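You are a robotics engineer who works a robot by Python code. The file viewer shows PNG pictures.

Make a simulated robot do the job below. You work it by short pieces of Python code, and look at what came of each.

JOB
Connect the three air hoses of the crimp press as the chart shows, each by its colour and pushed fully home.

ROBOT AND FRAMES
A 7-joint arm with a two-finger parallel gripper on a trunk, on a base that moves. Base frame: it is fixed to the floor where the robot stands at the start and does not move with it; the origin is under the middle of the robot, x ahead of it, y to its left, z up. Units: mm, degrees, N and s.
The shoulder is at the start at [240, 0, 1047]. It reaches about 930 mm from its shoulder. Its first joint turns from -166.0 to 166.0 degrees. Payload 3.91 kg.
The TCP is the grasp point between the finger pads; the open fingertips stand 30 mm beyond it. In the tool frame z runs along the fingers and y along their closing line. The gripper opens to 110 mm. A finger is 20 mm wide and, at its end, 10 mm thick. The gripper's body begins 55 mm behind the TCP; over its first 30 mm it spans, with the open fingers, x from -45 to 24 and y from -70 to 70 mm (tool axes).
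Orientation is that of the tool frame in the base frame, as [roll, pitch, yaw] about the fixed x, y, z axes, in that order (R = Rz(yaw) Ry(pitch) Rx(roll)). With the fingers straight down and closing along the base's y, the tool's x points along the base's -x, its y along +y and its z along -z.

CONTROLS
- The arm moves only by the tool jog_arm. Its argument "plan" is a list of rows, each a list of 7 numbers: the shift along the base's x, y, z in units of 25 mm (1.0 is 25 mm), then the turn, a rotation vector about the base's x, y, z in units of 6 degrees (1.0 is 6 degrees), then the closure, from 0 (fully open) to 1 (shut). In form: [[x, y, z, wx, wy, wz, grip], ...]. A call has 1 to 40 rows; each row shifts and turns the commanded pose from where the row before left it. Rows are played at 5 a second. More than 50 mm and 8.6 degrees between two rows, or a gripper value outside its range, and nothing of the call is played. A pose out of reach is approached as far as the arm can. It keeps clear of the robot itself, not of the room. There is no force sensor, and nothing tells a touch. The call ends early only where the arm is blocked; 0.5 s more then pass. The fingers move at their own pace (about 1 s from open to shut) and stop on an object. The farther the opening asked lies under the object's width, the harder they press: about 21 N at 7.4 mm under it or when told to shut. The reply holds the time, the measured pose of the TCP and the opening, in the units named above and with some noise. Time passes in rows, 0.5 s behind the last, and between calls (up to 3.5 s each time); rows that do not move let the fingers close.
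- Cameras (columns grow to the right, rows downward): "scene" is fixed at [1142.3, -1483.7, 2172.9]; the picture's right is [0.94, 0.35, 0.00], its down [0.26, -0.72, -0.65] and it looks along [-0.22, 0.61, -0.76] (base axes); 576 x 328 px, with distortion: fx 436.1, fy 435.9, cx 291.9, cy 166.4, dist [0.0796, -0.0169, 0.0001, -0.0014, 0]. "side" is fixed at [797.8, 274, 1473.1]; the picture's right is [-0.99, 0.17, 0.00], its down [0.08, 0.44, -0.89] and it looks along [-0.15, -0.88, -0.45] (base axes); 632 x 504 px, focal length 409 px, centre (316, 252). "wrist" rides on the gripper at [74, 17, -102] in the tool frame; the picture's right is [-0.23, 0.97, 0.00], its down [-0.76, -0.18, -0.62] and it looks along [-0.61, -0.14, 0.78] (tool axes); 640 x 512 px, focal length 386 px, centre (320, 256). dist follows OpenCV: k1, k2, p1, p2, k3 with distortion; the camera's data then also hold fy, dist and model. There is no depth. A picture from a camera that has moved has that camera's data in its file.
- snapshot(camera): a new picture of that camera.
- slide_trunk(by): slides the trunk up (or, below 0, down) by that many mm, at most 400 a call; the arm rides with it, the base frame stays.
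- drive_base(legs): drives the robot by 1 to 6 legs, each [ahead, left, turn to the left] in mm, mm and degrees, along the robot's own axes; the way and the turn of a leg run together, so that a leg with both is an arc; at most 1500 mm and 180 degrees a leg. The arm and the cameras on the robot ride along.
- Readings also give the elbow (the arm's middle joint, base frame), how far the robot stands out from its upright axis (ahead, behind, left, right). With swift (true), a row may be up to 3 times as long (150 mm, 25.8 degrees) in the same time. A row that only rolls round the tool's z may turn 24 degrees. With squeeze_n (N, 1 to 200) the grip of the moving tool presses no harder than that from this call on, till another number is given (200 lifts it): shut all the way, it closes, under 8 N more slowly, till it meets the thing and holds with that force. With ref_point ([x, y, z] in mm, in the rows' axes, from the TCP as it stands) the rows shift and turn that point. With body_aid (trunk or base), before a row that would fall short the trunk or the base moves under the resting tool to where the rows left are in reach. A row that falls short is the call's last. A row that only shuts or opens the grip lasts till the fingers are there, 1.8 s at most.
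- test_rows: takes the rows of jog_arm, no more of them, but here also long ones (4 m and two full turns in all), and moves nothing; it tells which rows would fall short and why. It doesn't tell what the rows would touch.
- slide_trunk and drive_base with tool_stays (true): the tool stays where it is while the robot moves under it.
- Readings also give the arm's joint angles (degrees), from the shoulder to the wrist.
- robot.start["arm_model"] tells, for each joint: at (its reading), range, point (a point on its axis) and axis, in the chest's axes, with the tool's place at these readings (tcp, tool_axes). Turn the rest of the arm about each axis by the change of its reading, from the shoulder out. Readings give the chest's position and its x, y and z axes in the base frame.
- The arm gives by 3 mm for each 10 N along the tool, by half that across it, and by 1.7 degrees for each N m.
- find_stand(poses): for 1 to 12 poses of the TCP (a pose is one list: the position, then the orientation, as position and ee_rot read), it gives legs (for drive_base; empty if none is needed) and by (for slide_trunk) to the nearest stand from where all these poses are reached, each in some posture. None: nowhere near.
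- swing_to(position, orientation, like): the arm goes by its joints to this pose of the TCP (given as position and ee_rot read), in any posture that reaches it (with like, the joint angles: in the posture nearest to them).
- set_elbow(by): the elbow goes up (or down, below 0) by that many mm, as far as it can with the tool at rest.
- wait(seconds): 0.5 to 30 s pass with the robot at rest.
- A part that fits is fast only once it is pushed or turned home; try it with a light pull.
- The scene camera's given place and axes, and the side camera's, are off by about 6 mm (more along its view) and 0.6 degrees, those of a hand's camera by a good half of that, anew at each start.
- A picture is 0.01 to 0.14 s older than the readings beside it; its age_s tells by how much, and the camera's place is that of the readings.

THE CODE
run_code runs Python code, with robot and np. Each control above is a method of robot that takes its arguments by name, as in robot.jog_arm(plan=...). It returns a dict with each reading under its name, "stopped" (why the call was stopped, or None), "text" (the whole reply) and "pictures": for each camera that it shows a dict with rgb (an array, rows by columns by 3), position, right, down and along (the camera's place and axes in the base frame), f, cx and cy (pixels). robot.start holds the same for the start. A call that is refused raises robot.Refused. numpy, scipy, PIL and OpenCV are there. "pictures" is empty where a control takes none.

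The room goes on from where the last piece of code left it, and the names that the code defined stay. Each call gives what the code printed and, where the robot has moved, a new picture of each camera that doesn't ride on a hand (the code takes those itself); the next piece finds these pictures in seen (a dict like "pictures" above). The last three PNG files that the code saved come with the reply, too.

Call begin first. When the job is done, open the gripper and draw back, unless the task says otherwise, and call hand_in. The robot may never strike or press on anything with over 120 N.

Request:
begin()

```text
The code runs in /workdir/runs/start0.
time: 0.0
position: [258.0, -316.4, 1236.7]
ee_rot: [-179.9, 0.0, -179.9]
width: 110.2
joint angles: [19.0, 123.3, 48.0, 102.7, 43.3, 115.2, 34.3]
elbow: [505.9, -118.6, 1265.1]
trunk travel left (down, up): [-562.0, 121.0]
robot x, y, heading: [0.1, -0.1, 0.1]
stands out: [577.0, 340.0, 340.0, 386.0]
chest position: [139.9, -0.1, 1046.4]
chest axes: [[1.0, 0.0, 0.0], [0.0, 1.0, 0.0], [0.0, 0.0, 1.0]]
at 0 s; pictures: scene, side
```

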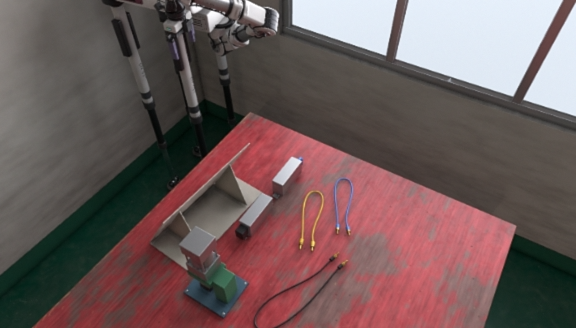

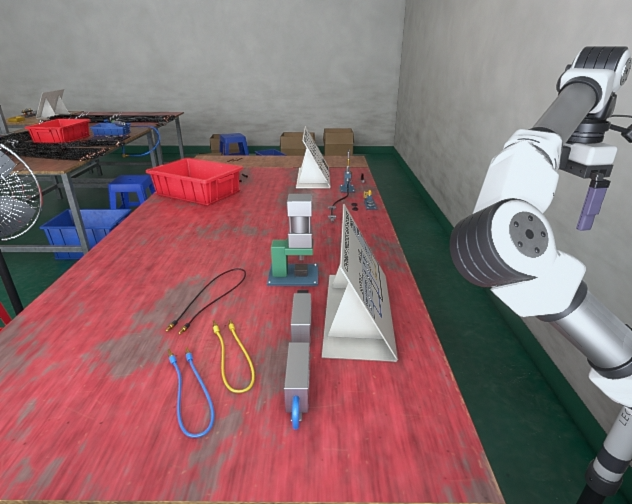

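```python
import json
from PIL import Image
s=robot.start
for k,v in s.items():
    if k!='pictures': print(k,v)
for k,p in s['pictures'].items():
    print(k,{a:b for a,b in p.items() if a!='rgb'})
r=robot.snapshot(camera='wrist')
print({a:b for a,b in r['pictures']['wrist'].items() if a!='rgb'})
Image.fromarray(r['pictures']['wrist']['rgb']).save('w.png')
Image.fromarray(s['pictures']['scene']['rgb']).resize((1728,984),Image.LANCZOS).save('sc.png')
Image.fromarray(s['pictures']['side']['rgb']).resize((1264,1008),Image.LANCZOS).save('sd.png')
```

```text
stopped None
text time: 0.0
position: [258.0, -316.4, 1236.7]
ee_rot: [-179.9, 0.0, -179.9]
width: 110.2
joint angles: [19.0, 123.3, 48.0, 102.7, 43.3, 115.2, 34.3]
elbow: [505.9, -118.6, 1265.1]
trunk travel left (down, up): [-562.0, 121.0]
robot x, y, heading: [0.1, -0.1, 0.1]
stands out: [577.0, 340.0, 340.0, 386.0]
chest position: [139.9, -0.1, 1046.4]
chest axes: [[1.0, 0.0, 0.0], [0.0, 1.0, 0.0], [0.0, 0.0, 1.0]]
time 0.0
position [258.0, -316.4, 1236.7]
ee_rot [-179.9, 0.0, -179.9]
width 110.2
joint angles [19.0, 123.3, 48.0, 102.7, 43.3, 115.2, 34.3]
elbow [505.9, -118.6, 1265.1]
trunk travel left (down, up) [-562.0, 121.0]
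robot x, y, heading [0.1, -0.1, 0.1]
stands out [577.0, 340.0, 340.0, 386.0]
chest position [139.9, -0.1, 1046.4]
chest axes [[1.0, 0.0, 0.0], [0.0, 1.0, 0.0], [0.0, 0.0, 1.0]]
arm_model {'at': [18.98, 123.27, 48.01, 102.68, 43.35, 115.15, 34.29], 'range': [[-164.0, 164.0], [-66.0, 124.0], [-147.0, 147.0], [2.0, 147.0], [-164.0, 164.0], [-115.0, 115.0], [-172.0, 172.0]], 'point': [[100.0, 0.0, 100.0], [100.0, 0.0, 0.0], [185.4, -29.4, 59.2], [363.9, -118.5, 217.2], [300.3, -191.0, 289.4], [117.2, -315.8, 393.5], [117.2, -315.8, 323.5]], 'axis': [[0.0, 0.0, -1.0], [-0.3252, -0.9457, 0.0], [0.7906, -0.2719, 0.5486], [0.1681, -0.7652, -0.6214], [-0.748, -0.5096, 0.4252], [0.563, -0.8265, -0.0002], [-0.0003, 0.0001, -1.0]], 'slides': [False, False, False, False, False, False, False], 'tcp': [117.2, -315.8, 188.5], 'tool_axes': [[-1.0, 0.0004, 0.0003], [0.0004, 1.0, 0.0001], [-0.0003, 0.0001, -1.0]]}
scene {'position': array([ 1142.3, -1483.7,  2172.9]), 'right': array([0.9383, 0.3459, 0.    ]), 'down': array([ 0.264 , -0.7162, -0.646 ]), 'along': array([-0.2235,  0.6062, -0.7633]), 'f': 436.1, 'cx': 291.9, 'cy': 166.4, 'fy': 435.9, 'dist': array([ 0.0796, -0.0169,  0.0001, -0.0014,  0.    ]), 'model': 'radial', 'age_s': 0.03}
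wrist {'position': array([ 184.1, -298. , 1337.1]), 'right': array([2.275e-01, 9.737e-01, 2.000e-04]), 'down': array([ 0.7615, -0.1781,  0.6232]), 'along': array([ 0.6069, -0.1416, -0.7821]), 'f': 386.1, 'cx': 320.0, 'cy': 256.0, 'age_s': 0.053}
side {'position': array([ 797.8,  274. , 1473.1]), 'right': array([-0.9856,  0.1691,  0.    ]), 'down': array([ 0.0762,  0.444 , -0.8928]), 'along': array([-0.151 , -0.8799, -0.4505]), 'f': 409.2, 'cx': 316.0, 'cy': 252.0, 'age_s': 0.039}
{'position': array([ 184.1, -298. , 1337.1]), 'right': array([2.275e-01, 9.737e-01, 2.000e-04]), 'down': array([ 0.7615, -0.1781,  0.6232]), 'along': array([ 0.6069, -0.1416, -0.7821]), 'f': 386.1, 'cx': 320.0, 'cy': 256.0, 'age_s': 0.053}
at 0 s; pictures: w.png, sc.png, sd.png
```

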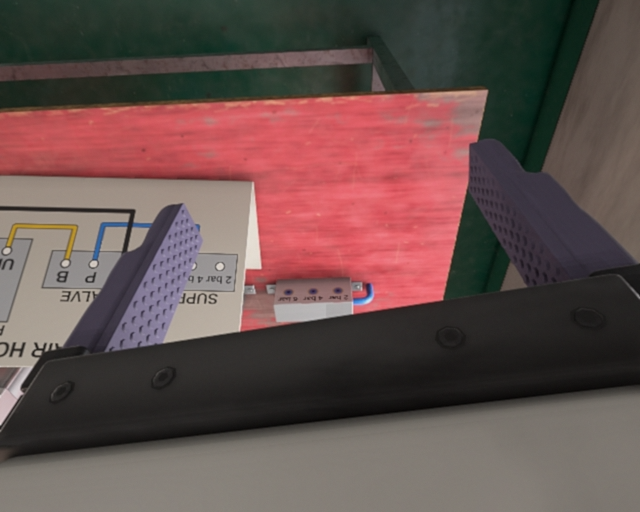

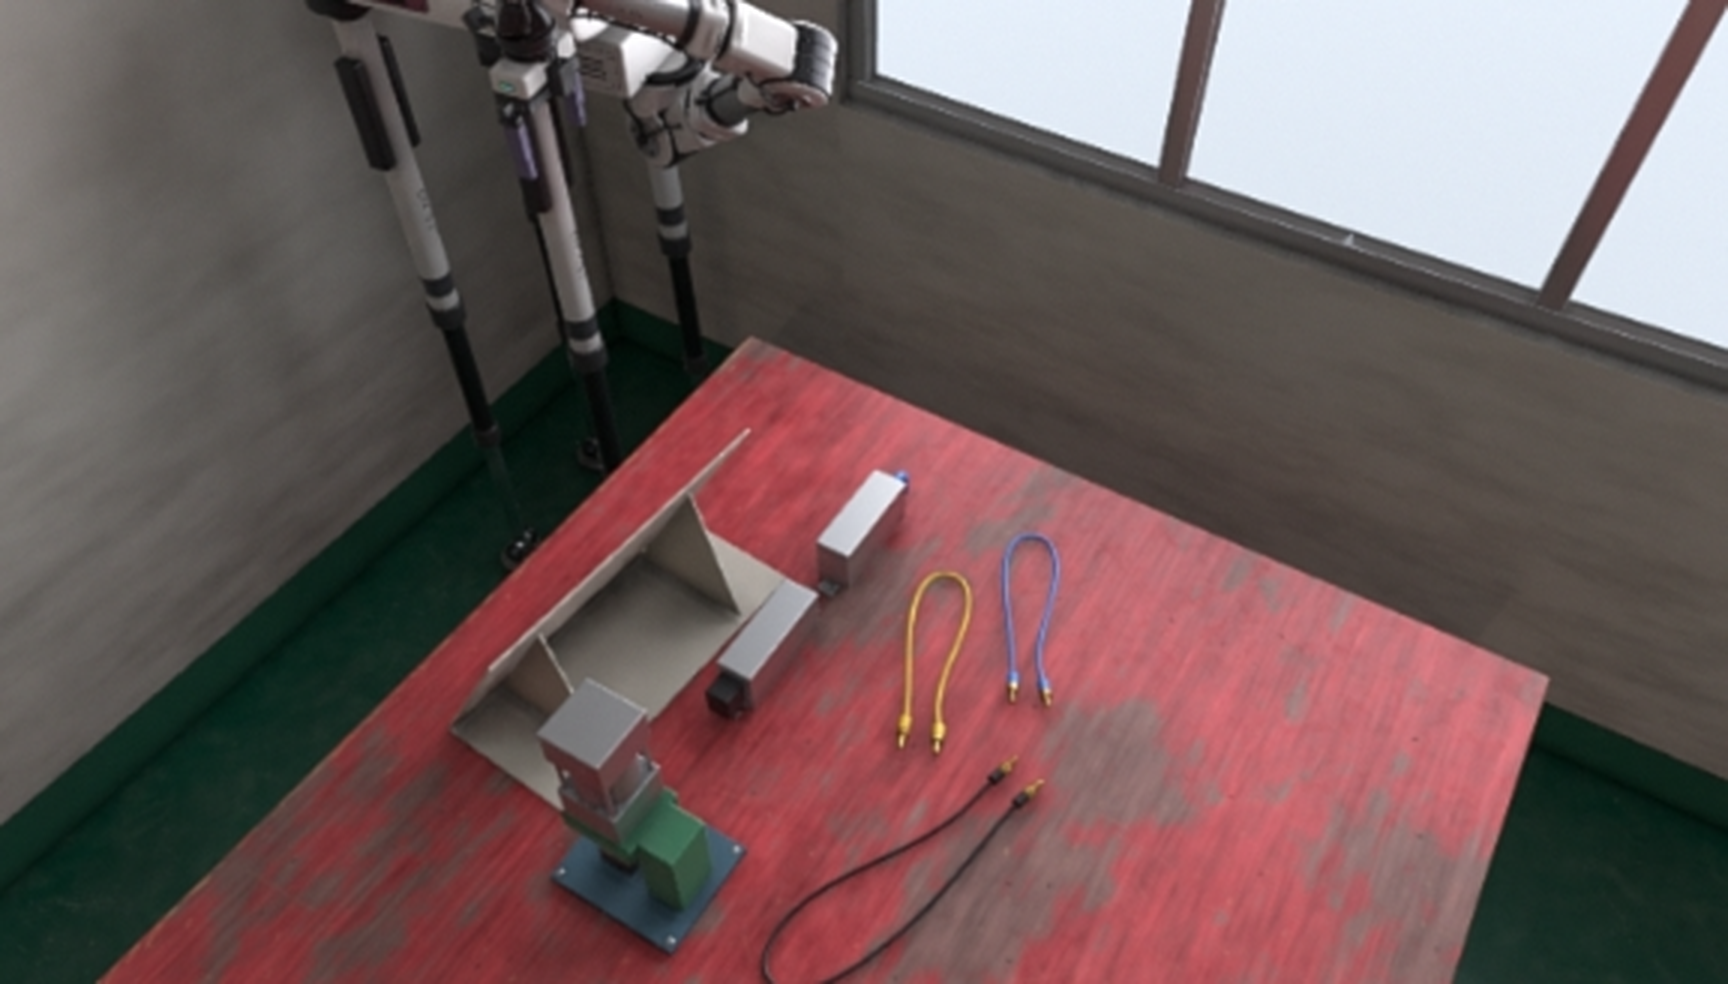

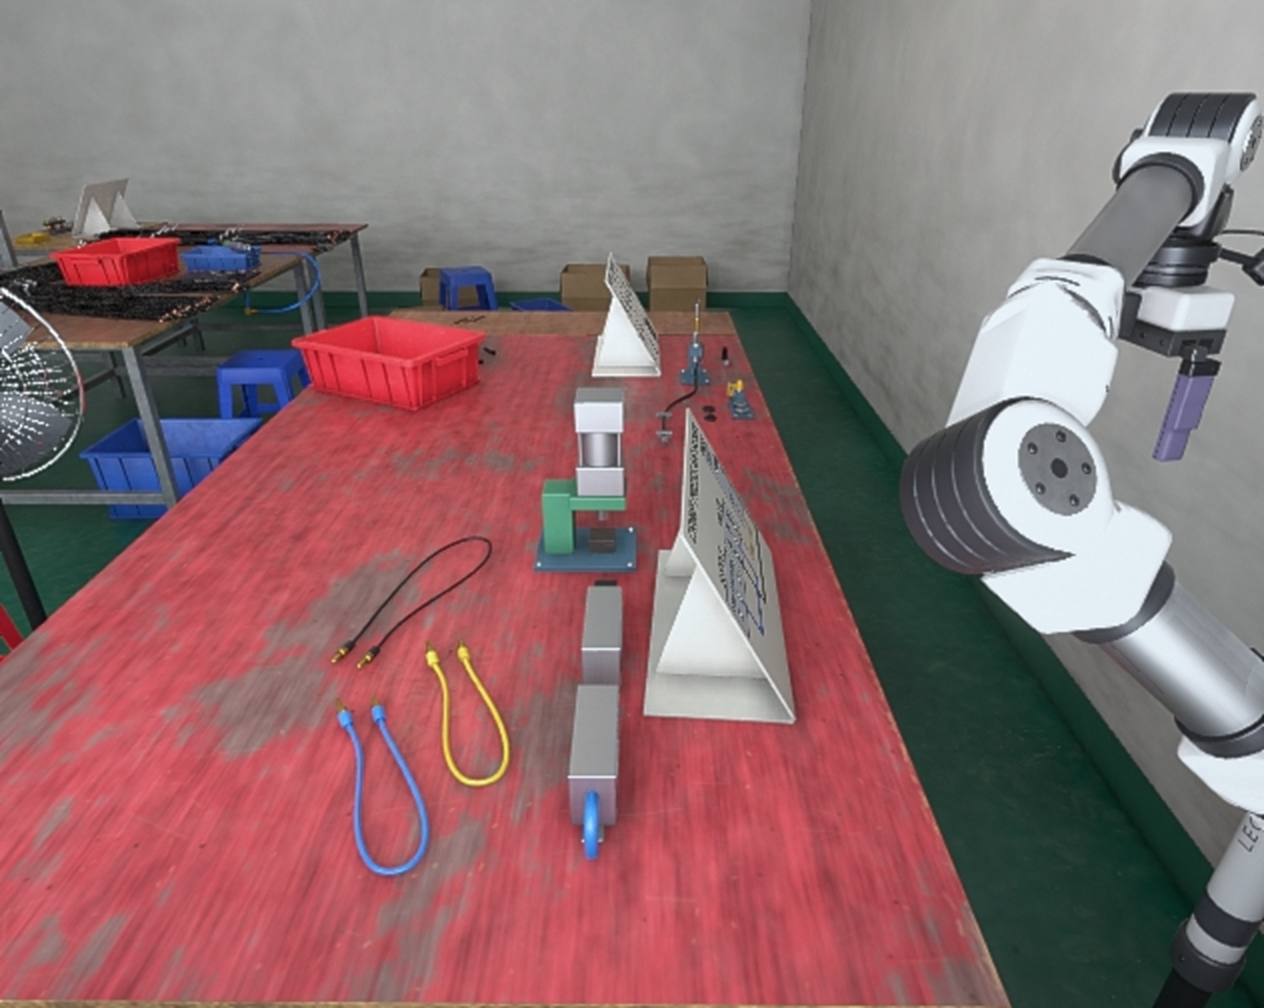

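```python
import cv2
from scipy.spatial.transform import Rotation as Rot
np.set_printoptions(precision=1,suppress=True,linewidth=160)
def ray(p,u,v):
    if 'dist' in p and p.get('dist') is not None:
        K=np.array([[p['f'],0,p['cx']],[0,p.get('fy',p['f']),p['cy']],[0,0,1]])
        x,y=cv2.undistortPoints(np.array([[[u,v]]],float),K,np.array(p['dist']))[0,0]
    else:
        x=(u-p['cx'])/p['f'];y=(v-p['cy'])/p['f']
    d=x*np.array(p['right'])+y*np.array(p['down'])+np.array(p['along'])
    return np.array(p['position'],float),d/np.linalg.norm(d)
def tri(obs):
    A=np.zeros((3,3));b=np.zeros(3);rs=[]
    for p,u,v in obs:
        o,d=ray(p,u,v);M=np.eye(3)-np.outer(d,d);A+=M;b+=M@o;rs.append((o,M))
    X=np.linalg.solve(A,b)
    return X,np.array([np.linalg.norm(M@(X-o)) for o,M in rs])
def onz(p,u,v,z):
    o,d=ray(p,u,v);return o+d*(z-o[2])/d[2]
def onplane(p,u,v,P0,n):
    o,d=ray(p,u,v);return o+d*np.dot(np.array(P0)-o,n)/np.dot(d,n)
def proj(p,X):
    X=np.array(X,float)-p['position']
    x,y,z=X@p['right'],X@p['down'],X@p['along']
    x/=z;y/=z
    if 'dist' in p and p.get('dist') is not None:
        k1,k2,p1,p2,k3=p['dist'];r2=x*x+y*y;f=1+k1*r2+k2*r2*r2+k3*r2**3
        x,y=x*f+2*p1*x*y+p2*(r2+2*x*x),y*f+p1*(r2+2*y*y)+2*p2*x*y
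    return np.array([p['f']*x+p['cx'],p.get('fy',p['f'])*y+p['cy']])
SC=s['pictures']['scene'];SD=s['pictures']['side'];W0=r['pictures']['wrist']
pts={'corner':((752,338),(1005,1003)),
'chart top near':((749,430),(688,410)),
'yellow1':((903,745),(461,645)),'yellow2':((937,750),(429,645)),
'blue1':((1012,700),(375,698)),'blue2':((1047,704),(340,700)),
'black1':((1015,757),(360,667)),'black2':((1042,780),(332,662)),
'supply top':((878,470),(617,777)),'supply top2':((817,541),(619,686)),
'valve top':((789,579),(621,647)),'valve top2':((718,660),(622,586)),
'press top':((590,678),(624,402)),'press base':((746,850),(535,571)),'chart base':((786,578),(644,714))}
for k,(a,b) in pts.items():
    print(k,*tri([(SC,a[0]/3,a[1]/3),(SD,b[0]/2,b[1]/2)]))
```

```text
corner [ 413.9 -106.5  756.2] [13.2 13.2]
chart top near [ 624.  -589.7 1127.6] [43.7 43.7]
yellow1 [ 886.6 -717.4  757.1] [8.4 8.4]
yellow2 [ 929.9 -714.2  765.4] [7.5 7.5]
blue1 [ 995.  -613.9  761.8] [7.6 7.6]
blue2 [1037.7 -609.   768.9] [7.8 7.8]
black1 [1021.8 -687.7  759.6] [6.3 6.3]
black2 [1061.2 -706.   759.6] [5.6 5.6]
supply top [ 717.9 -360.   823.3] [13.4 13.4]
supply top2 [ 689.5 -505.7  824.3] [10. 10.]
valve top [ 677.7 -577.5  827.2] [12.2 12.2]
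valve top2 [ 649.  -721.8  828.3] [7.8 7.8]
press top [ 614.5 -906.1 1042.7] [7.5 7.5]
press base [ 764.9 -906.2  756. ] [5.5 5.5]
chart base [ 652.6 -529.3  755.1] [8.8 8.8]
at 0 s; pictures: none, as the robot has not moved
```

```python
for a in [(520,548),(592,458),(700,372)]:
    print('leg',onz(SC,a[0]/3,a[1]/3,40))
for a in [(0,890),(300,625),(615,335)]:
    print('wall',onz(SC,a[0]/3,a[1]/3,0))
for a in [(752,338),(100,982),(1548,678),(1452,982)]:
    print('tab sc',onz(SC,a[0]/3,a[1]/3,755))
for a in [(1005,1003),(745,340),(0,1000),(0,650),(330,360)]:
    print('tab sd',onz(SD,a[0]/2,a[1]/2,755))
for a in [(487,90),(0,110),(445,298)]:
    print('tab w',onz(W0,a[0],a[1],755))
for a in [(795,310),(1200,950)]:
    print('wall sd',onz(SD,a[0]/2,a[1]/2,0))
print(tri([(SC,749/3,430/3),(SD,684/2,532/2)]),tri([(SC,490/3,668/3),(SD,688/2,410/2)]))
print(onz(SD,795/2,722/2,755),onz(SD,644/2,714/2,755),onz(SD,657/2,550/2,755),onz(W0,261,269,755))
```

```text
leg [-123.1 -166.3   40. ]
leg [-104.4  106.6   40. ]
leg [  1.4 432.3  40. ]
wall [ -579.5 -1078.7     0. ]
wall [-451.1 -459.2    0. ]
wall [-266.3  512.7    0. ]
tab sc [ 428.1 -111.7  755. ]
tab sc [  191.4 -1266.1   755. ]
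tab sc [1618.4 -341.5  755. ]
tab sc [1535.7 -776.9  755. ]
tab sd [ 398.1 -110.1  755. ]
tab sd [   -1.6 -2226.    755. ]
tab sd [1273.1 -262.9  755. ]
tab sd [1532.3 -822.7  755. ]
tab sd [ 1285.6 -2223.4   755. ]
tab w [ 393.6 -100.6  755. ]
tab w [ 258.7 -801.9  755. ]
tab w [ 806.3 -172.3  755. ]
wall sd [-1455.4 -5593.8     0. ]
wall sd [-449.7 -544.4    0. ]
(array([ 612.5, -517. , 1023. ]), array([11.1, 11.1])) (array([ 506.1, -919.1, 1019.8]), array([3.5, 3.5]))
[ 456.6 -485.4  755. ] [ 643.6 -532.8  755. ] [ 544.2 -944.8  755. ] [ 641.3 -524.7  755. ]
at 0 s; pictures: none, as the robot has not moved
```

```python
ST={'r':r,'grip':0.0}
def Rm(e): return Rot.from_euler('xyz',e,degrees=True).as_matrix()
def eul(R): return Rot.from_matrix(R).as_euler('xyz',degrees=True)
def upd(r): 
    ST['r']=r; return r
def cur():
    r=ST['r']; return np.array(r['position'],float),Rm(r['ee_rot'])
def show(r=None):
    r=r or ST['r']
    print('t',r['time'],'pos',r['position'],'rot',r['ee_rot'],'w',r['width'],'q',r['joint angles'],'elb',r['elbow'],'stop',r['stopped'])
def rows_to(p0,R0,p1,R1,grip,step=30,astep=6):
    dp=np.array(p1,float)-p0; rv=Rot.from_matrix(R1@R0.T).as_rotvec(degrees=True)
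    n=int(max(1,np.ceil(np.linalg.norm(dp)/step),np.ceil(np.linalg.norm(rv)/astep)))
    return [[*(dp/n/25),*(rv/n/6),grip] for _ in range(n)]
def play(rows,**kw):
    rows=[[float(x) for x in row] for row in rows]
    for i in range(0,len(rows),40):
        r=upd(robot.jog_arm(plan=rows[i:i+40],**kw))
        if r['stopped']: print('STOPPED',r['stopped']); break
    return r
def goto(p=None,R=None,grip=None,step=30,astep=6,**kw):
    p0,R0=cur()
    if grip is not None: ST['grip']=grip
    return play(rows_to(p0,R0,p0 if p is None else p,R0 if R is None else R,ST['grip'],step,astep),**kw)
def test(p=None,R=None):
    p0,R0=cur()
    rows=rows_to(p0,R0,p0 if p is None else p,R0 if R is None else R,ST['grip'],45,8)
    t=robot.test_rows(plan=[[float(x) for x in row] for row in rows[:40]]); print(t['text']); return t
PIC={}
def snap(name,cam='wrist',save=True,scale=2,rot=False):
    r=upd(robot.snapshot(camera=cam)); p=r['pictures'][cam]; p['tcp']=np.array(r['position']);p['R']=Rm(r['ee_rot']);PIC[name]=p
    if save:
        im=Image.fromarray(p['rgb']); 
        if rot: im=im.rotate(180)
        im.resize((int(im.width*scale),int(im.height*scale)),Image.LANCZOS).save(name+'.png')
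    return p
def Rz(a): return Rot.from_euler('z',a,degrees=True).as_matrix()
def Ry(a): return Rot.from_euler('y',a,degrees=True).as_matrix()
def Rx(a): return Rot.from_euler('x',a,degrees=True).as_matrix()
RD=np.diag([-1.,1,-1])
t=test([280,-620,1230],Rz(-11)@Ry(-15)@RD)
```

```text
Traceback (most recent call last):
  File "code4", line 42, in <module>
    t=test([280,-620,1230],Rz(-11)@Ry(-15)@RD)
  File "code4", line 27, in test
    p0,R0=cur()
          ~~~^^
  File "code4", line 8, in cur
    r=ST['r']; return np.array(r['position'],float),Rm(r['ee_rot'])
                               ~^^^^^^^^^^^^
KeyError: 'position'
at 0 s; pictures: none, as the robot has not moved
```

```python
print(r.keys(), r['text'])
ST['r']=s
def snap(name,cam='wrist',save=True,scale=2,rot=False):
    r=robot.snapshot(camera=cam); p=r['pictures'][cam]; p['tcp'],p['R']=cur();PIC[name]=p
    if save:
        im=Image.fromarray(p['rgb']); 
        if rot: im=im.rotate(180)
        im.resize((int(im.width*scale),int(im.height*scale)),Image.LANCZOS).save(name+'.png')
    return p
t=test([280,-620,1230],Rz(-11)@Ry(-15)@RD)
print(t)
```

```text
dict_keys(['stopped', 'text', 'taken', 'pictures']) taken
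would fall short: row 1, 2, 3, 4, 5, 6, 7 (row 1: joint 2, 6 at its end (1 is at the shoulder); short by 22.0 mm and 2.0 degrees; the last pose is in reach with the trunk moved by 100.0 mm; with body_aid the robot looks for a place from which the rows are in reach)
{'stopped': None, 'text': 'would fall short: row 1, 2, 3, 4, 5, 6, 7 (row 1: joint 2, 6 at its end (1 is at the shoulder); short by 22.0 mm and 2.0 degrees; the last pose is in reach with the trunk moved by 100.0 mm; with body_aid the robot looks for a place from which the rows are in reach)', 'would fall short': 'row 1, 2, 3, 4, 5, 6, 7 (row 1: joint 2, 6 at its end (1 is at the shoulder); short by 22.0 mm and 2.0 degrees; the last pose is in reach with the trunk moved by 100.0 mm; with body_aid the robot looks for a place from which the rows are in reach)', 'pictures': {}}
at 0 s; pictures: scene, side
```

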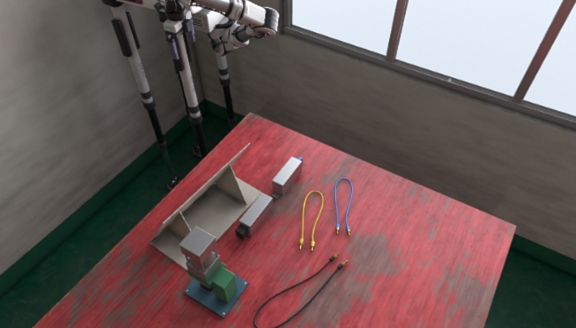

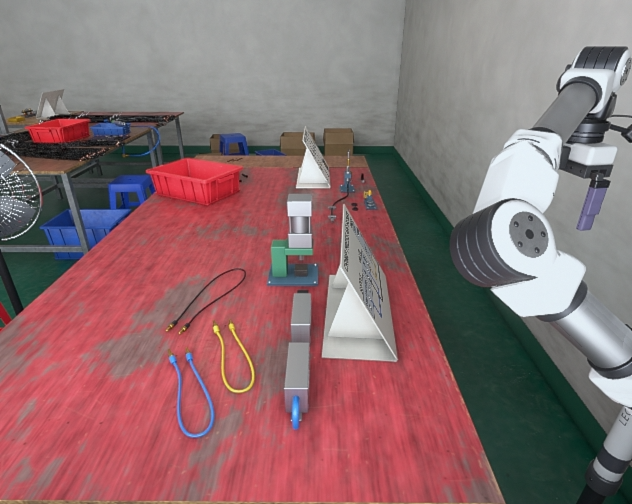

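```python
AM=s['arm_model']
AT=np.array(AM['at']);AP=np.array(AM['point']);AX=np.array(AM['axis']);AX/=np.linalg.norm(AX,axis=1)[:,None];RNG=np.array(AM['range'])
def fk(q,chest=None,cax=None):
    r=ST['r']
    chest=np.array(r['chest position'] if chest is None else chest,float); C=np.array(r['chest axes'] if cax is None else cax,float).T
    R=np.eye(3);t=np.zeros(3);pts=[]
    for i in range(7):
        pts.append(chest+C@(R@AP[i]+t))
        Ri=Rot.from_rotvec(AX[i]*np.radians(q[i]-AT[i])).as_matrix()
        t=t+R@(AP[i]-Ri@AP[i]);R=R@Ri
    return chest+C@(R@np.array(AM['tcp'])+t), C@R@np.array(AM['tool_axes']).T, np.array(pts)
p,R,pts=fk(np.zeros(7),[0,0,0]);print(p,R,pts,sep='\n')
r=upd(robot.slide_trunk(by=100,tool_stays=True));show();print(r['text'])
t=test([280,-620,1230],Rz(-11)@Ry(-15)@RD)
```

```text
[ 100.1   -0.  -925.1]
[[-1. -0.  0.]
 [-0.  1.  0.]
 [-0.  0. -1.]]
[[ 100.     0.   100. ]
 [ 100.     0.     0. ]
 [  99.9   -0.  -108. ]
 [ 135.2   -0.  -360. ]
 [ 100.     0.1 -475.2]
 [ 100.1    0.  -720.1]
 [ 100.1    0.  -790.1]]
t 2.1 pos [256.7, -316.7, 1234.5] rot [-179.9, 0.0, -179.9] w 110.2 q [16.4, 115.7, 53.8, 118.0, 49.0, 105.4, 31.3] elb [534.3, -116.5, 1321.8] stop None
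time: 2.1
position: [256.7, -316.7, 1234.5]
ee_rot: [-179.9, 0.0, -179.9]
width: 110.2
joint angles: [16.4, 115.7, 53.8, 118.0, 49.0, 105.4, 31.3]
elbow: [534.3, -116.5, 1321.8]
trunk travel left (down, up): [-662.0, 21.0]
robot x, y, heading: [0.1, -0.1, 0.1]
stands out: [606.0, 340.0, 340.0, 386.0]
chest position: [138.8, 0.4, 1145.6]
chest axes: [[1.0, 0.0, 0.0001], [0.0, 1.0, 0.0], [-0.0001, 0.0, 1.0]]
every row is in reach
at 2 s; pictures: scene, side
```

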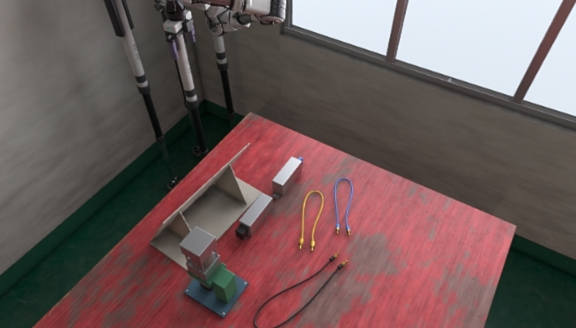

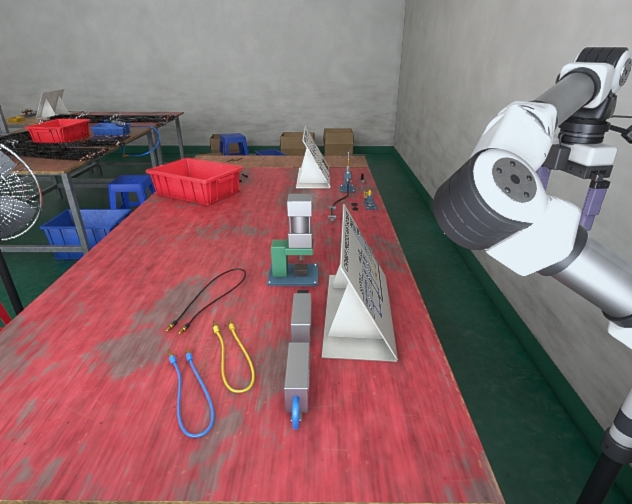

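```python
goto([280,-620,1230],Rz(-11)@Ry(-15)@RD);show()
p=snap('a1',rot=True)
```

```text
t 4.8 pos [279.5, -618.2, 1231.4] rot [179.4, 14.9, 168.7] w 110.2 q [60.8, 117.8, 89.1, 54.5, 82.3, 110.8, 77.2] elb [361.0, -293.0, 1313.7] stop None
at 5 s; pictures: scene, side, a1.png
```

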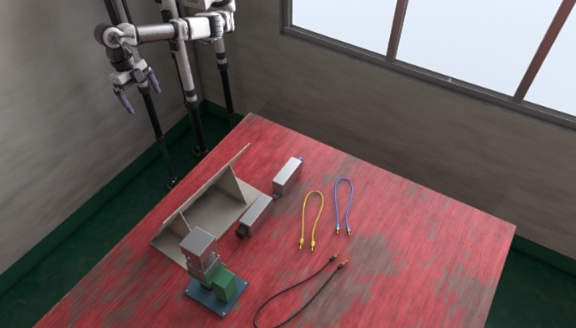

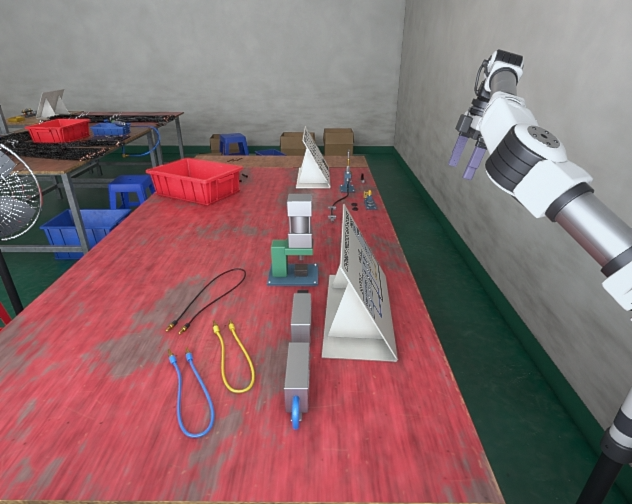

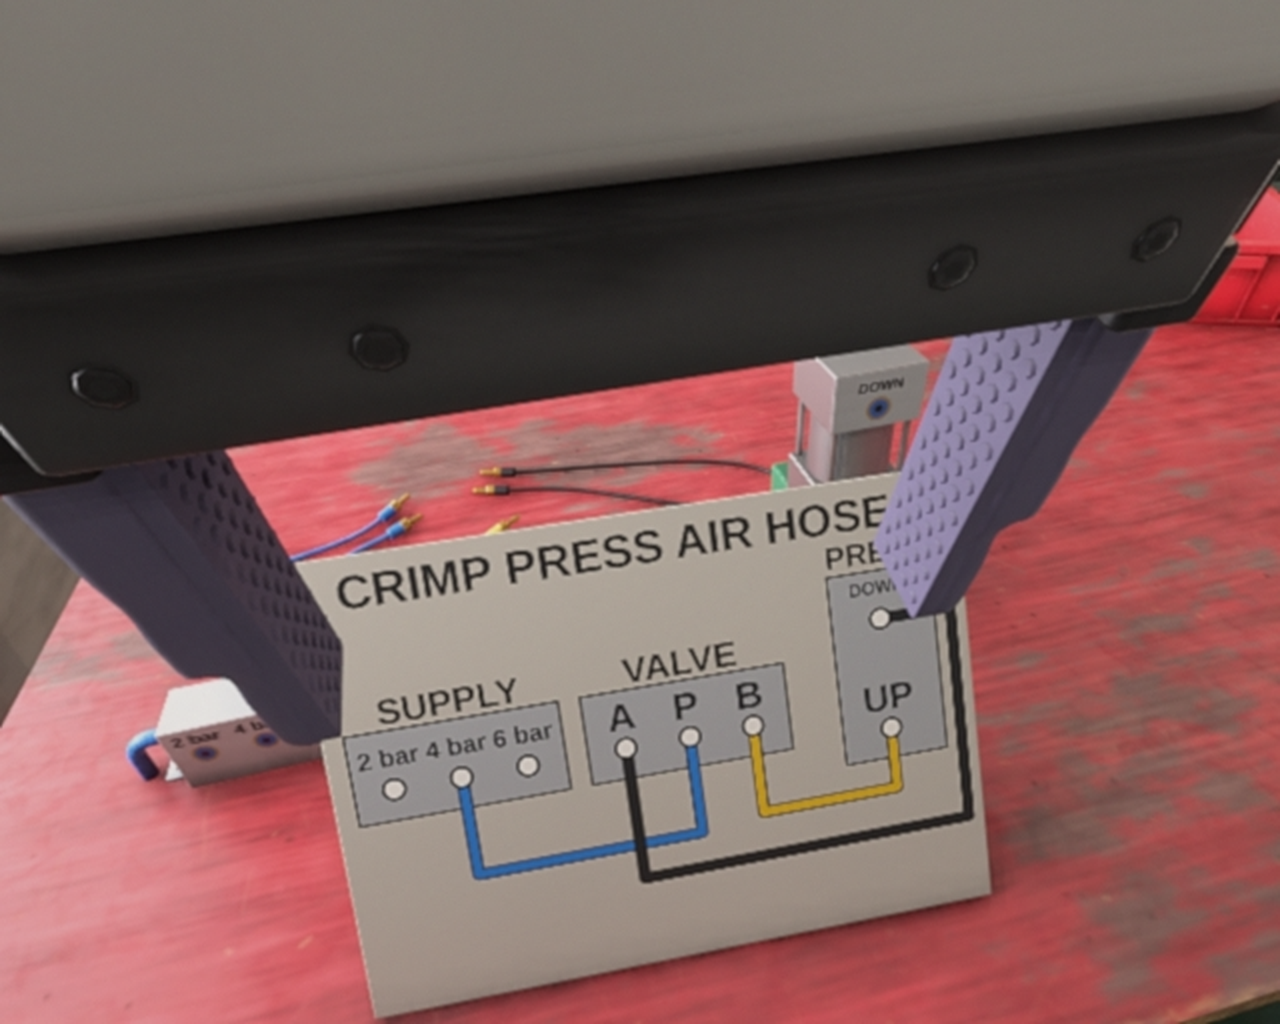

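```python
t=test([280,-620,1230],Rz(130)@RD)
if 'every' in t['text']:
    goto([280,-620,1230],Rz(130)@RD);show()
    p=snap('a2',rot=True)
```

```text
every row is in reach
t 9.9 pos [280.9, -621.9, 1229.1] rot [-179.5, 0.3, -50.1] w 110.2 q [60.1, 117.2, 90.3, 47.4, 69.2, 108.4, -60.7] elb [368.9, -295.3, 1312.7] stop None
at 10 s; pictures: scene, side, a2.png
```

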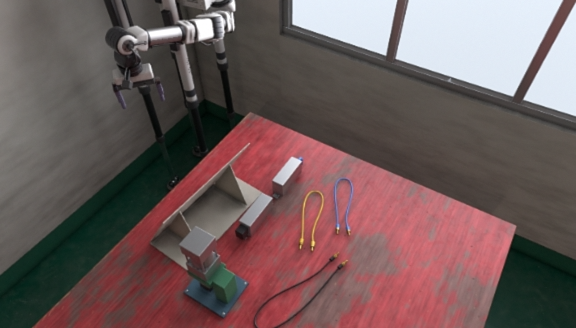

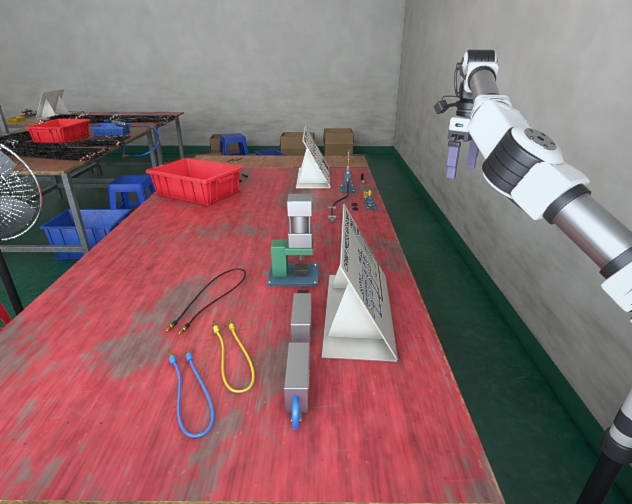

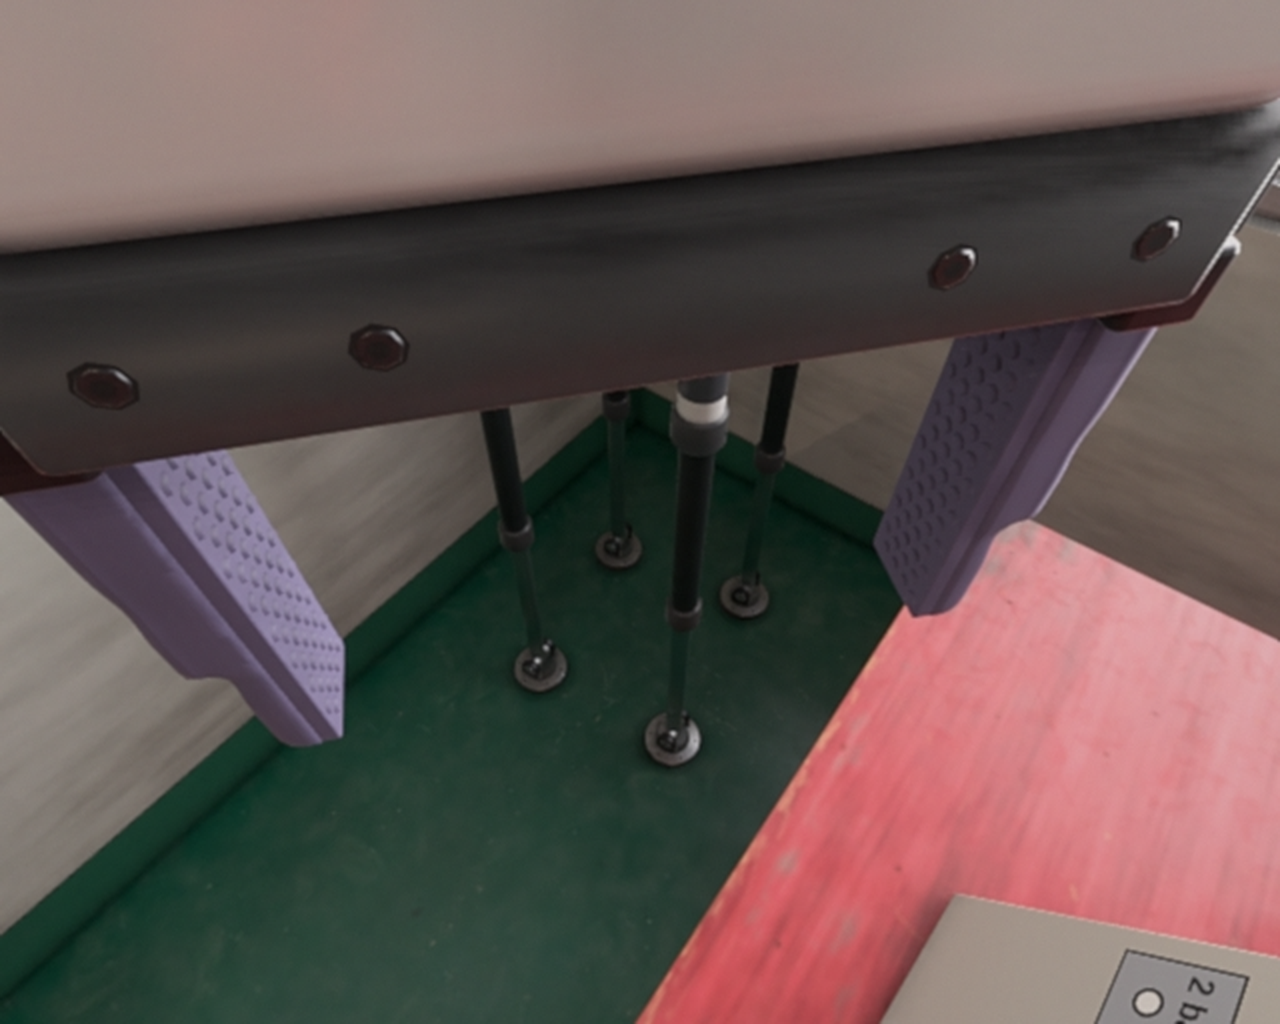

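```python
def U(name,x,y,scale=2,rot=True):
    # displayed pixel -> (pic,u,v)
    p=PIC[name];h,w=p['rgb'].shape[:2]
    u,v=x/scale,y/scale
    if rot: u,v=w-u,h-v
    return p,u,v
for a in [(540,668),(618,550),(744,597),(672,740)]: print('foot',onz(*U('a2',*a),10))
for a in [(0,1000),(360,692),(640,425)]: print('wall',onz(*U('a2',*a),0))
for a in [(640,1020),(900,612),(1035,522),(1278,638)]: print('tab',onz(*U('a2',*a),755))
print(tri([U('a2',958,896),U('a1',377,1018)]))
print(tri([U('a2',1148,1002),U('a1',394,790),(W0,219.5,266.5)]))
print(tri([U('a2',1035,522),(W0,487,90)]))
```

```text
foot [-154.9 -162.1   10. ]
foot [-152.6  147.9   10. ]
foot [128.5 160.4  10. ]
foot [ 127.4 -176.3   10. ]
wall [-579.2 -974.1    0. ]
wall [-430.2 -352.3    0. ]
wall [-284.2  510.5    0. ]
tab [ 293.5 -639.8  755. ]
tab [ 360.4 -272.2  755. ]
tab [ 448.8 -115.2  755. ]
tab [ 654.2 -150.7  755. ]
(array([ 456.4, -476.4,  758.3]), array([2.7, 2.7]))
(array([ 516.9, -531.5,  891. ]), array([2.3, 3.1, 1.1]))
(array([437.5, -75.2, 701.7]), array([23.7, 23.7]))
at 10 s; pictures: none, as the robot has not moved
```

```python
goto([300,-560,1250],Rz(20)@RD);show()
r=upd(robot.drive_base(legs=[[60,0,0],[0,0,-11],[0,-560,0]]));print(r['text'])
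```

```text
t 14.0 pos [298.2, -558.1, 1250.3] rot [-179.7, 0.0, -159.5] w 110.2 q [46.8, 115.1, 75.1, 66.6, 71.4, 112.3, 39.1] elb [433.8, -255.5, 1307.8] stop None
time: 20.1
position: [138.6, -1152.1, 1250.1]
ee_rot: [-179.9, -0.1, -170.7]
width: 110.2
joint angles: [46.8, 115.0, 75.0, 66.5, 71.4, 112.4, 39.4]
elbow: [331.0, -885.2, 1305.0]
trunk travel left (down, up): [-661.0, 21.0]
robot x, y, heading: [-46.5, -550.5, -11.0]
stands out: [503.0, 340.0, 340.0, 628.0]
chest position: [90.3, -572.6, 1146.3]
chest axes: [[0.9817, -0.1903, 0.0], [0.1903, 0.9817, -0.0004], [0.0001, 0.0004, 1.0]]
at 20 s; pictures: scene, side
```

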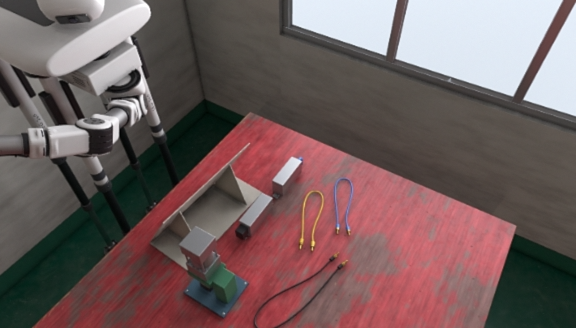

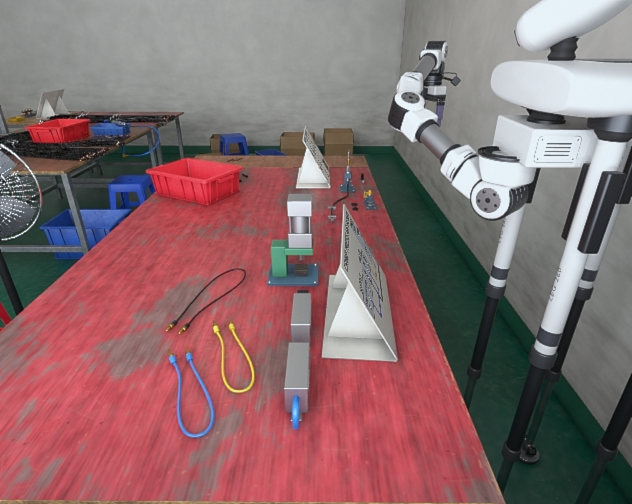

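```python
def crop(p,box,scale,name,rot=False):
    im=Image.fromarray(p['rgb'])
    if rot: im=im.rotate(180)
    im=im.crop(box); im.resize((int(im.width*scale),int(im.height*scale)),Image.BICUBIC).save(name+'.png')
crop(seen['scene'],(0,0,300,328),4,'sc'); crop(seen['side'],(332,0,632,504),2.5,'sd')
T=Rz(-11)
def tf(X): return T.T@np.array(X,float)   # base -> table axes
def bf(X): return T@np.array(X,float)
```

```text
at 20 s; pictures: sc.png, sd.png
```

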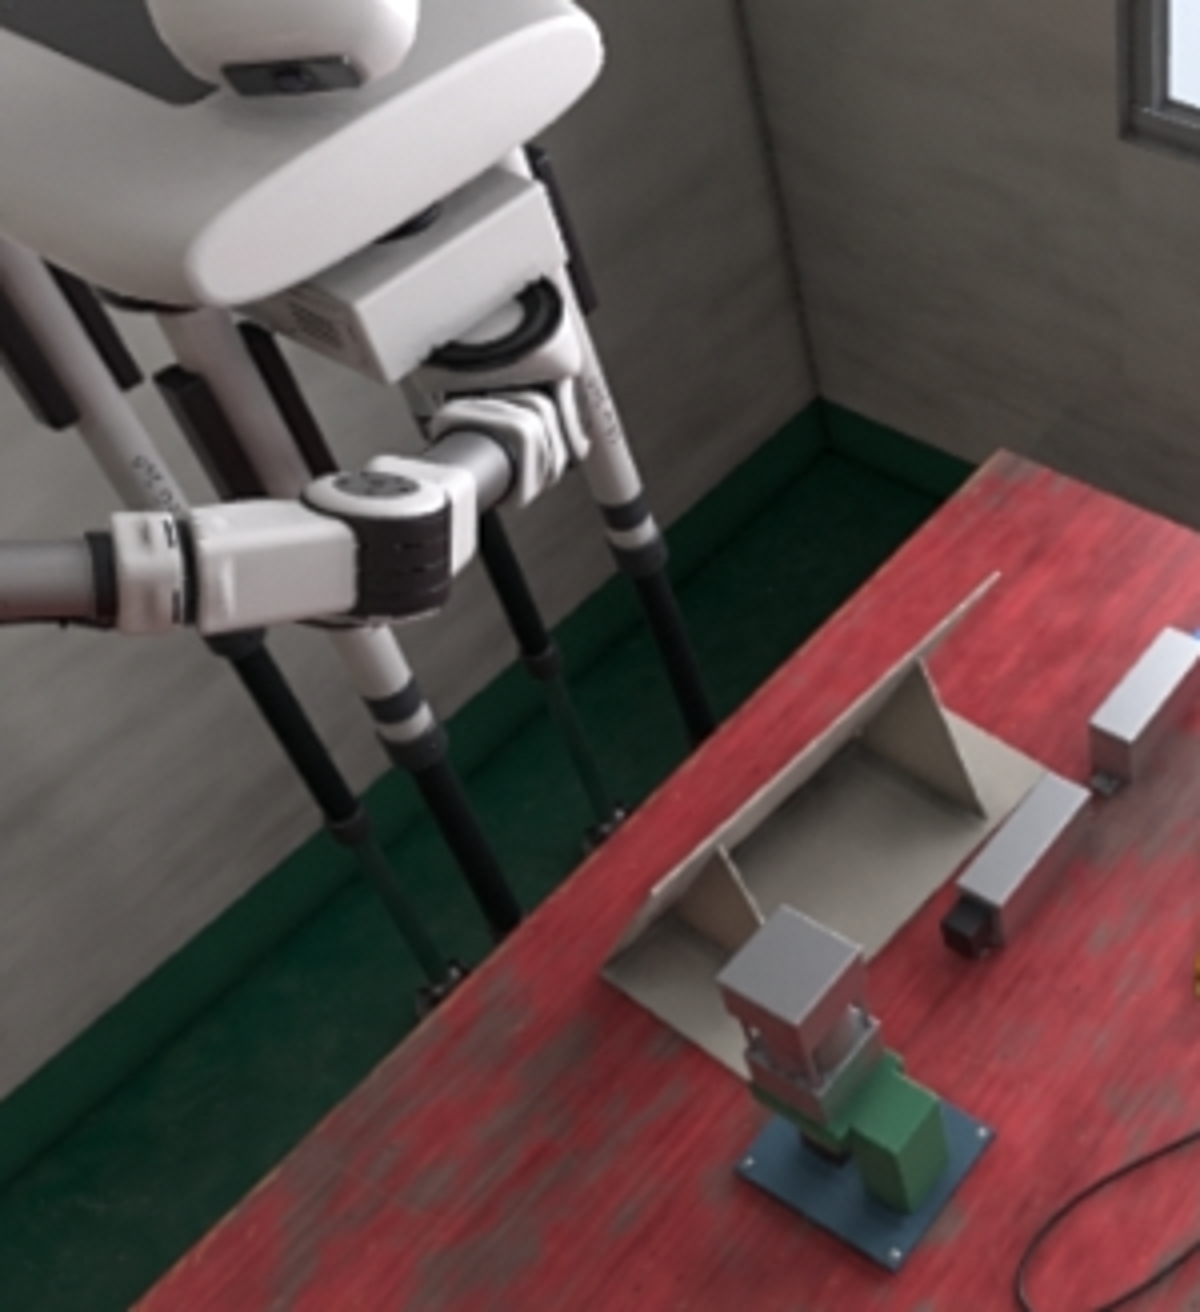

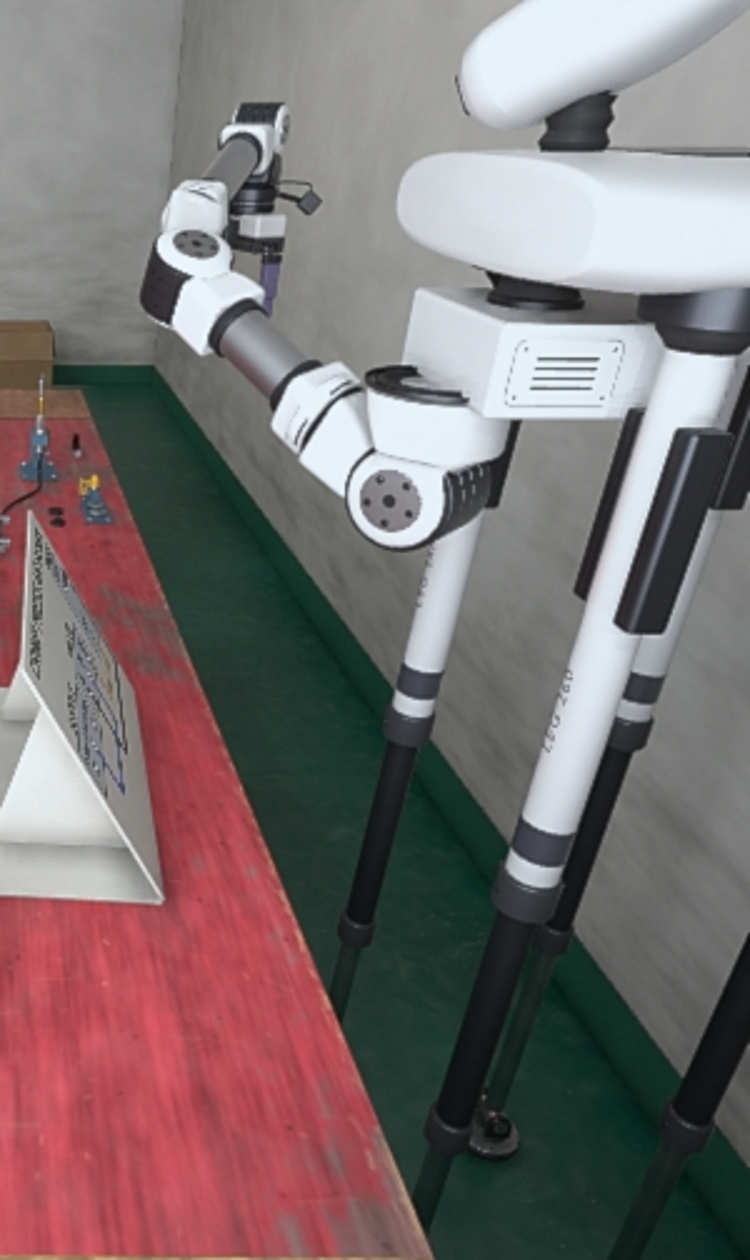

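```python
from scipy.optimize import least_squares
def chest_at(u,v,z,hd=-11):
    C=Rz(hd); b=bf([u,v,0]); return b+C@np.array([139.5,0,0])+[0,0,z], C.T
def ik(p,R,q0,chest=None,cax=None,w=0.02):
    q0=np.clip(np.array(q0,float),RNG[:,0]+.1,RNG[:,1]-.1)
    def f(q):
        P,Q,_=fk(q,chest,cax)
        return np.r_[P-p,3*Rot.from_matrix(Q@R.T).as_rotvec(degrees=True),w*(q-q0)]
    o=least_squares(f,q0,bounds=(RNG[:,0],RNG[:,1]))
    return o.x,np.linalg.norm(o.fun[:6])
def base(): 
    b=ST['r']['robot x, y, heading']; return tf([b[0],b[1],0])[:2],b[2]
for leg in ([0,40,0],[0,-40,0],[-30,0,0],[30,0,0]):
    t0=ST['r']['time'];r=upd(robot.drive_base(legs=[leg]));print(leg,r['time']-t0,base(),r['stopped'])
print(robot.find_stand(poses=[[*map(float,bf([1175,-500,790])),180,0,79]])['text'])
```

```text
[0, 40, 0] 1.2999999999999972 (array([  58.5, -505.2]), -11.1) None
[0, -40, 0] 1.3000000000000007 (array([  55.8, -543.9]), -11.2) None
[-30, 0, 0] 1.1999999999999993 (array([  31.4, -547.2]), -11.0) None
[30, 0, 0] 1.1000000000000014 (array([  54.8, -547.8]), -10.9) None
legs: None
by: None
at 25 s; pictures: scene, side
```

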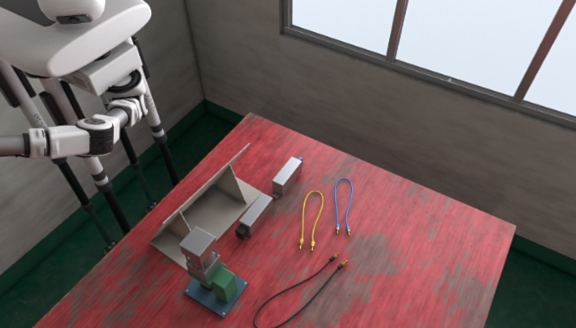

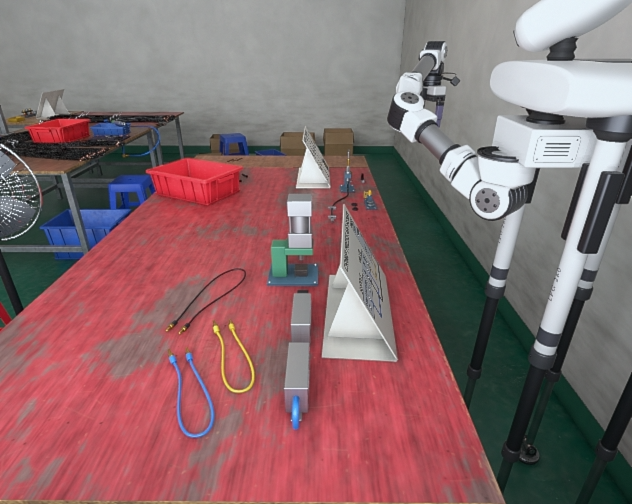

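```python
for u in (950,1000,1030,1060,1090,1120,1150):
    f=robot.find_stand(poses=[[*map(float,bf([u,-540,790])),180,0,79]]);print(u,f['text'].replace('\n',' | '))
```

```text
950 legs: [] | by: -100.0
1000 legs: None | by: None
1030 legs: None | by: None
1060 legs: None | by: None
1090 legs: None | by: None
1120 legs: None | by: None
1150 legs: None | by: None
at 25 s; pictures: scene, side
```

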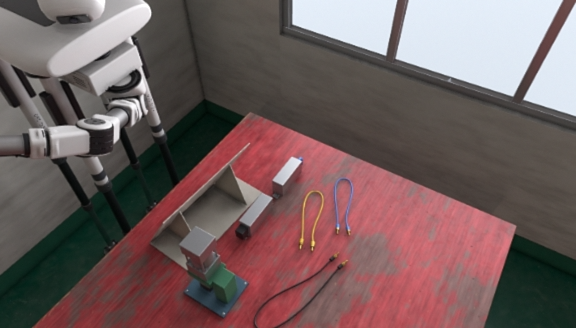

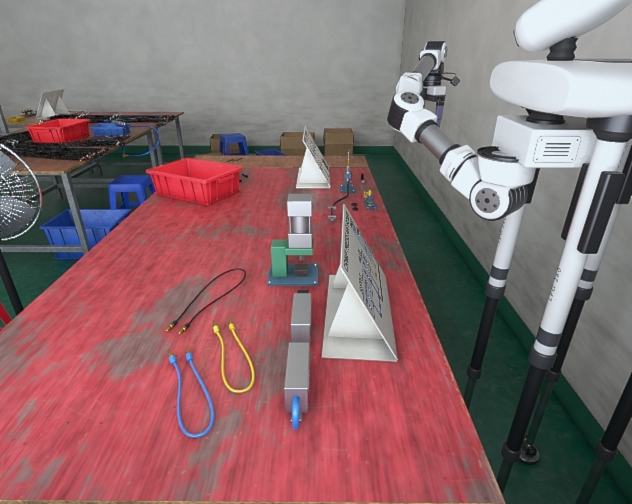

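```python
sc,sd=seen['scene'],seen['side']
X,e=tri([(sc,640/4,555/4),(sd,332+525/2.5,895/2.5)]);print('front-left ring',tf(X),e)
X,e=tri([(sc,412/4,745/4),(sd,332+407/2.5,727/2.5)]);print('front-right ring',tf(X),e)
X,e=tri([(sc,290/4,78/4),(sd,332+462/2.5,95/2.5)]);print('head',tf(X),e)
for z in (1380,1420):
    print(z,[tf(onz(sc,a[0]/4,a[1]/4,z)) for a in [(600,45),(190,265),(0,235)]])
print(base())
crop(sd,(332,0,632,504),2,'sd')
```

```text
front-left ring [ 192.6 -383.8  769.3] [11.1 11.1]
front-right ring [ 188.8 -702.2  769.7] [5.9 5.9]
head [ 311.  -603.7 1489.1] [1.4 1.4]
1380 [array([ 302.9, -331. , 1380. ]), array([ 264.3, -705.8, 1380. ]), array([ 127. , -752.7, 1380. ])]
1420 [array([ 358.4, -376.8, 1420. ]), array([ 321.8, -732.6, 1420. ]), array([ 191.4, -777.2, 1420. ])]
(array([  54.8, -547.8]), -10.9)
at 25 s; pictures: sd.png
```

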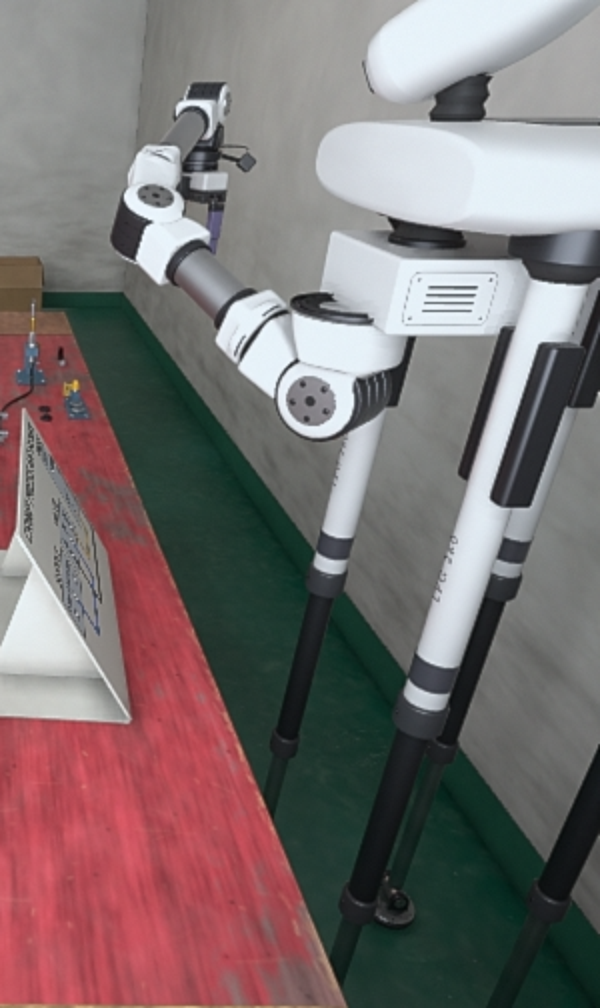

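```python
def TR(yaw=0,pitch=0,roll=0):
    # table-frame tool orientation: fingers down, camera on robot side; pitch>0 leans fingers away from robot
    return T@Rz(yaw)@Ry(-pitch)@Rx(roll)@RD
def tshow():
    p,R=cur();r=ST['r'];print('t',r['time'],'uvz',tf(p),'toolz',np.round(tf(R[:,2]),3).tolist(),'w',r['width'],'q',r['joint angles'],'elb',tf(r['elbow']),'ch',r['chest position'][2],r['stopped'])
tshow()
t=test(bf([640,-900,1200]),TR(0,10))
```

```text
t 25.0 uvz [  357.5 -1103.2  1249.9] toolz [-0.003, -0.003, -1.0] w 110.2 q [46.8, 115.0, 75.0, 66.5, 71.4, 112.4, 39.4] elb [ 495.7 -801.3 1308. ] ch 1145.8 None
every row is in reach
at 25 s; pictures: scene, side
```

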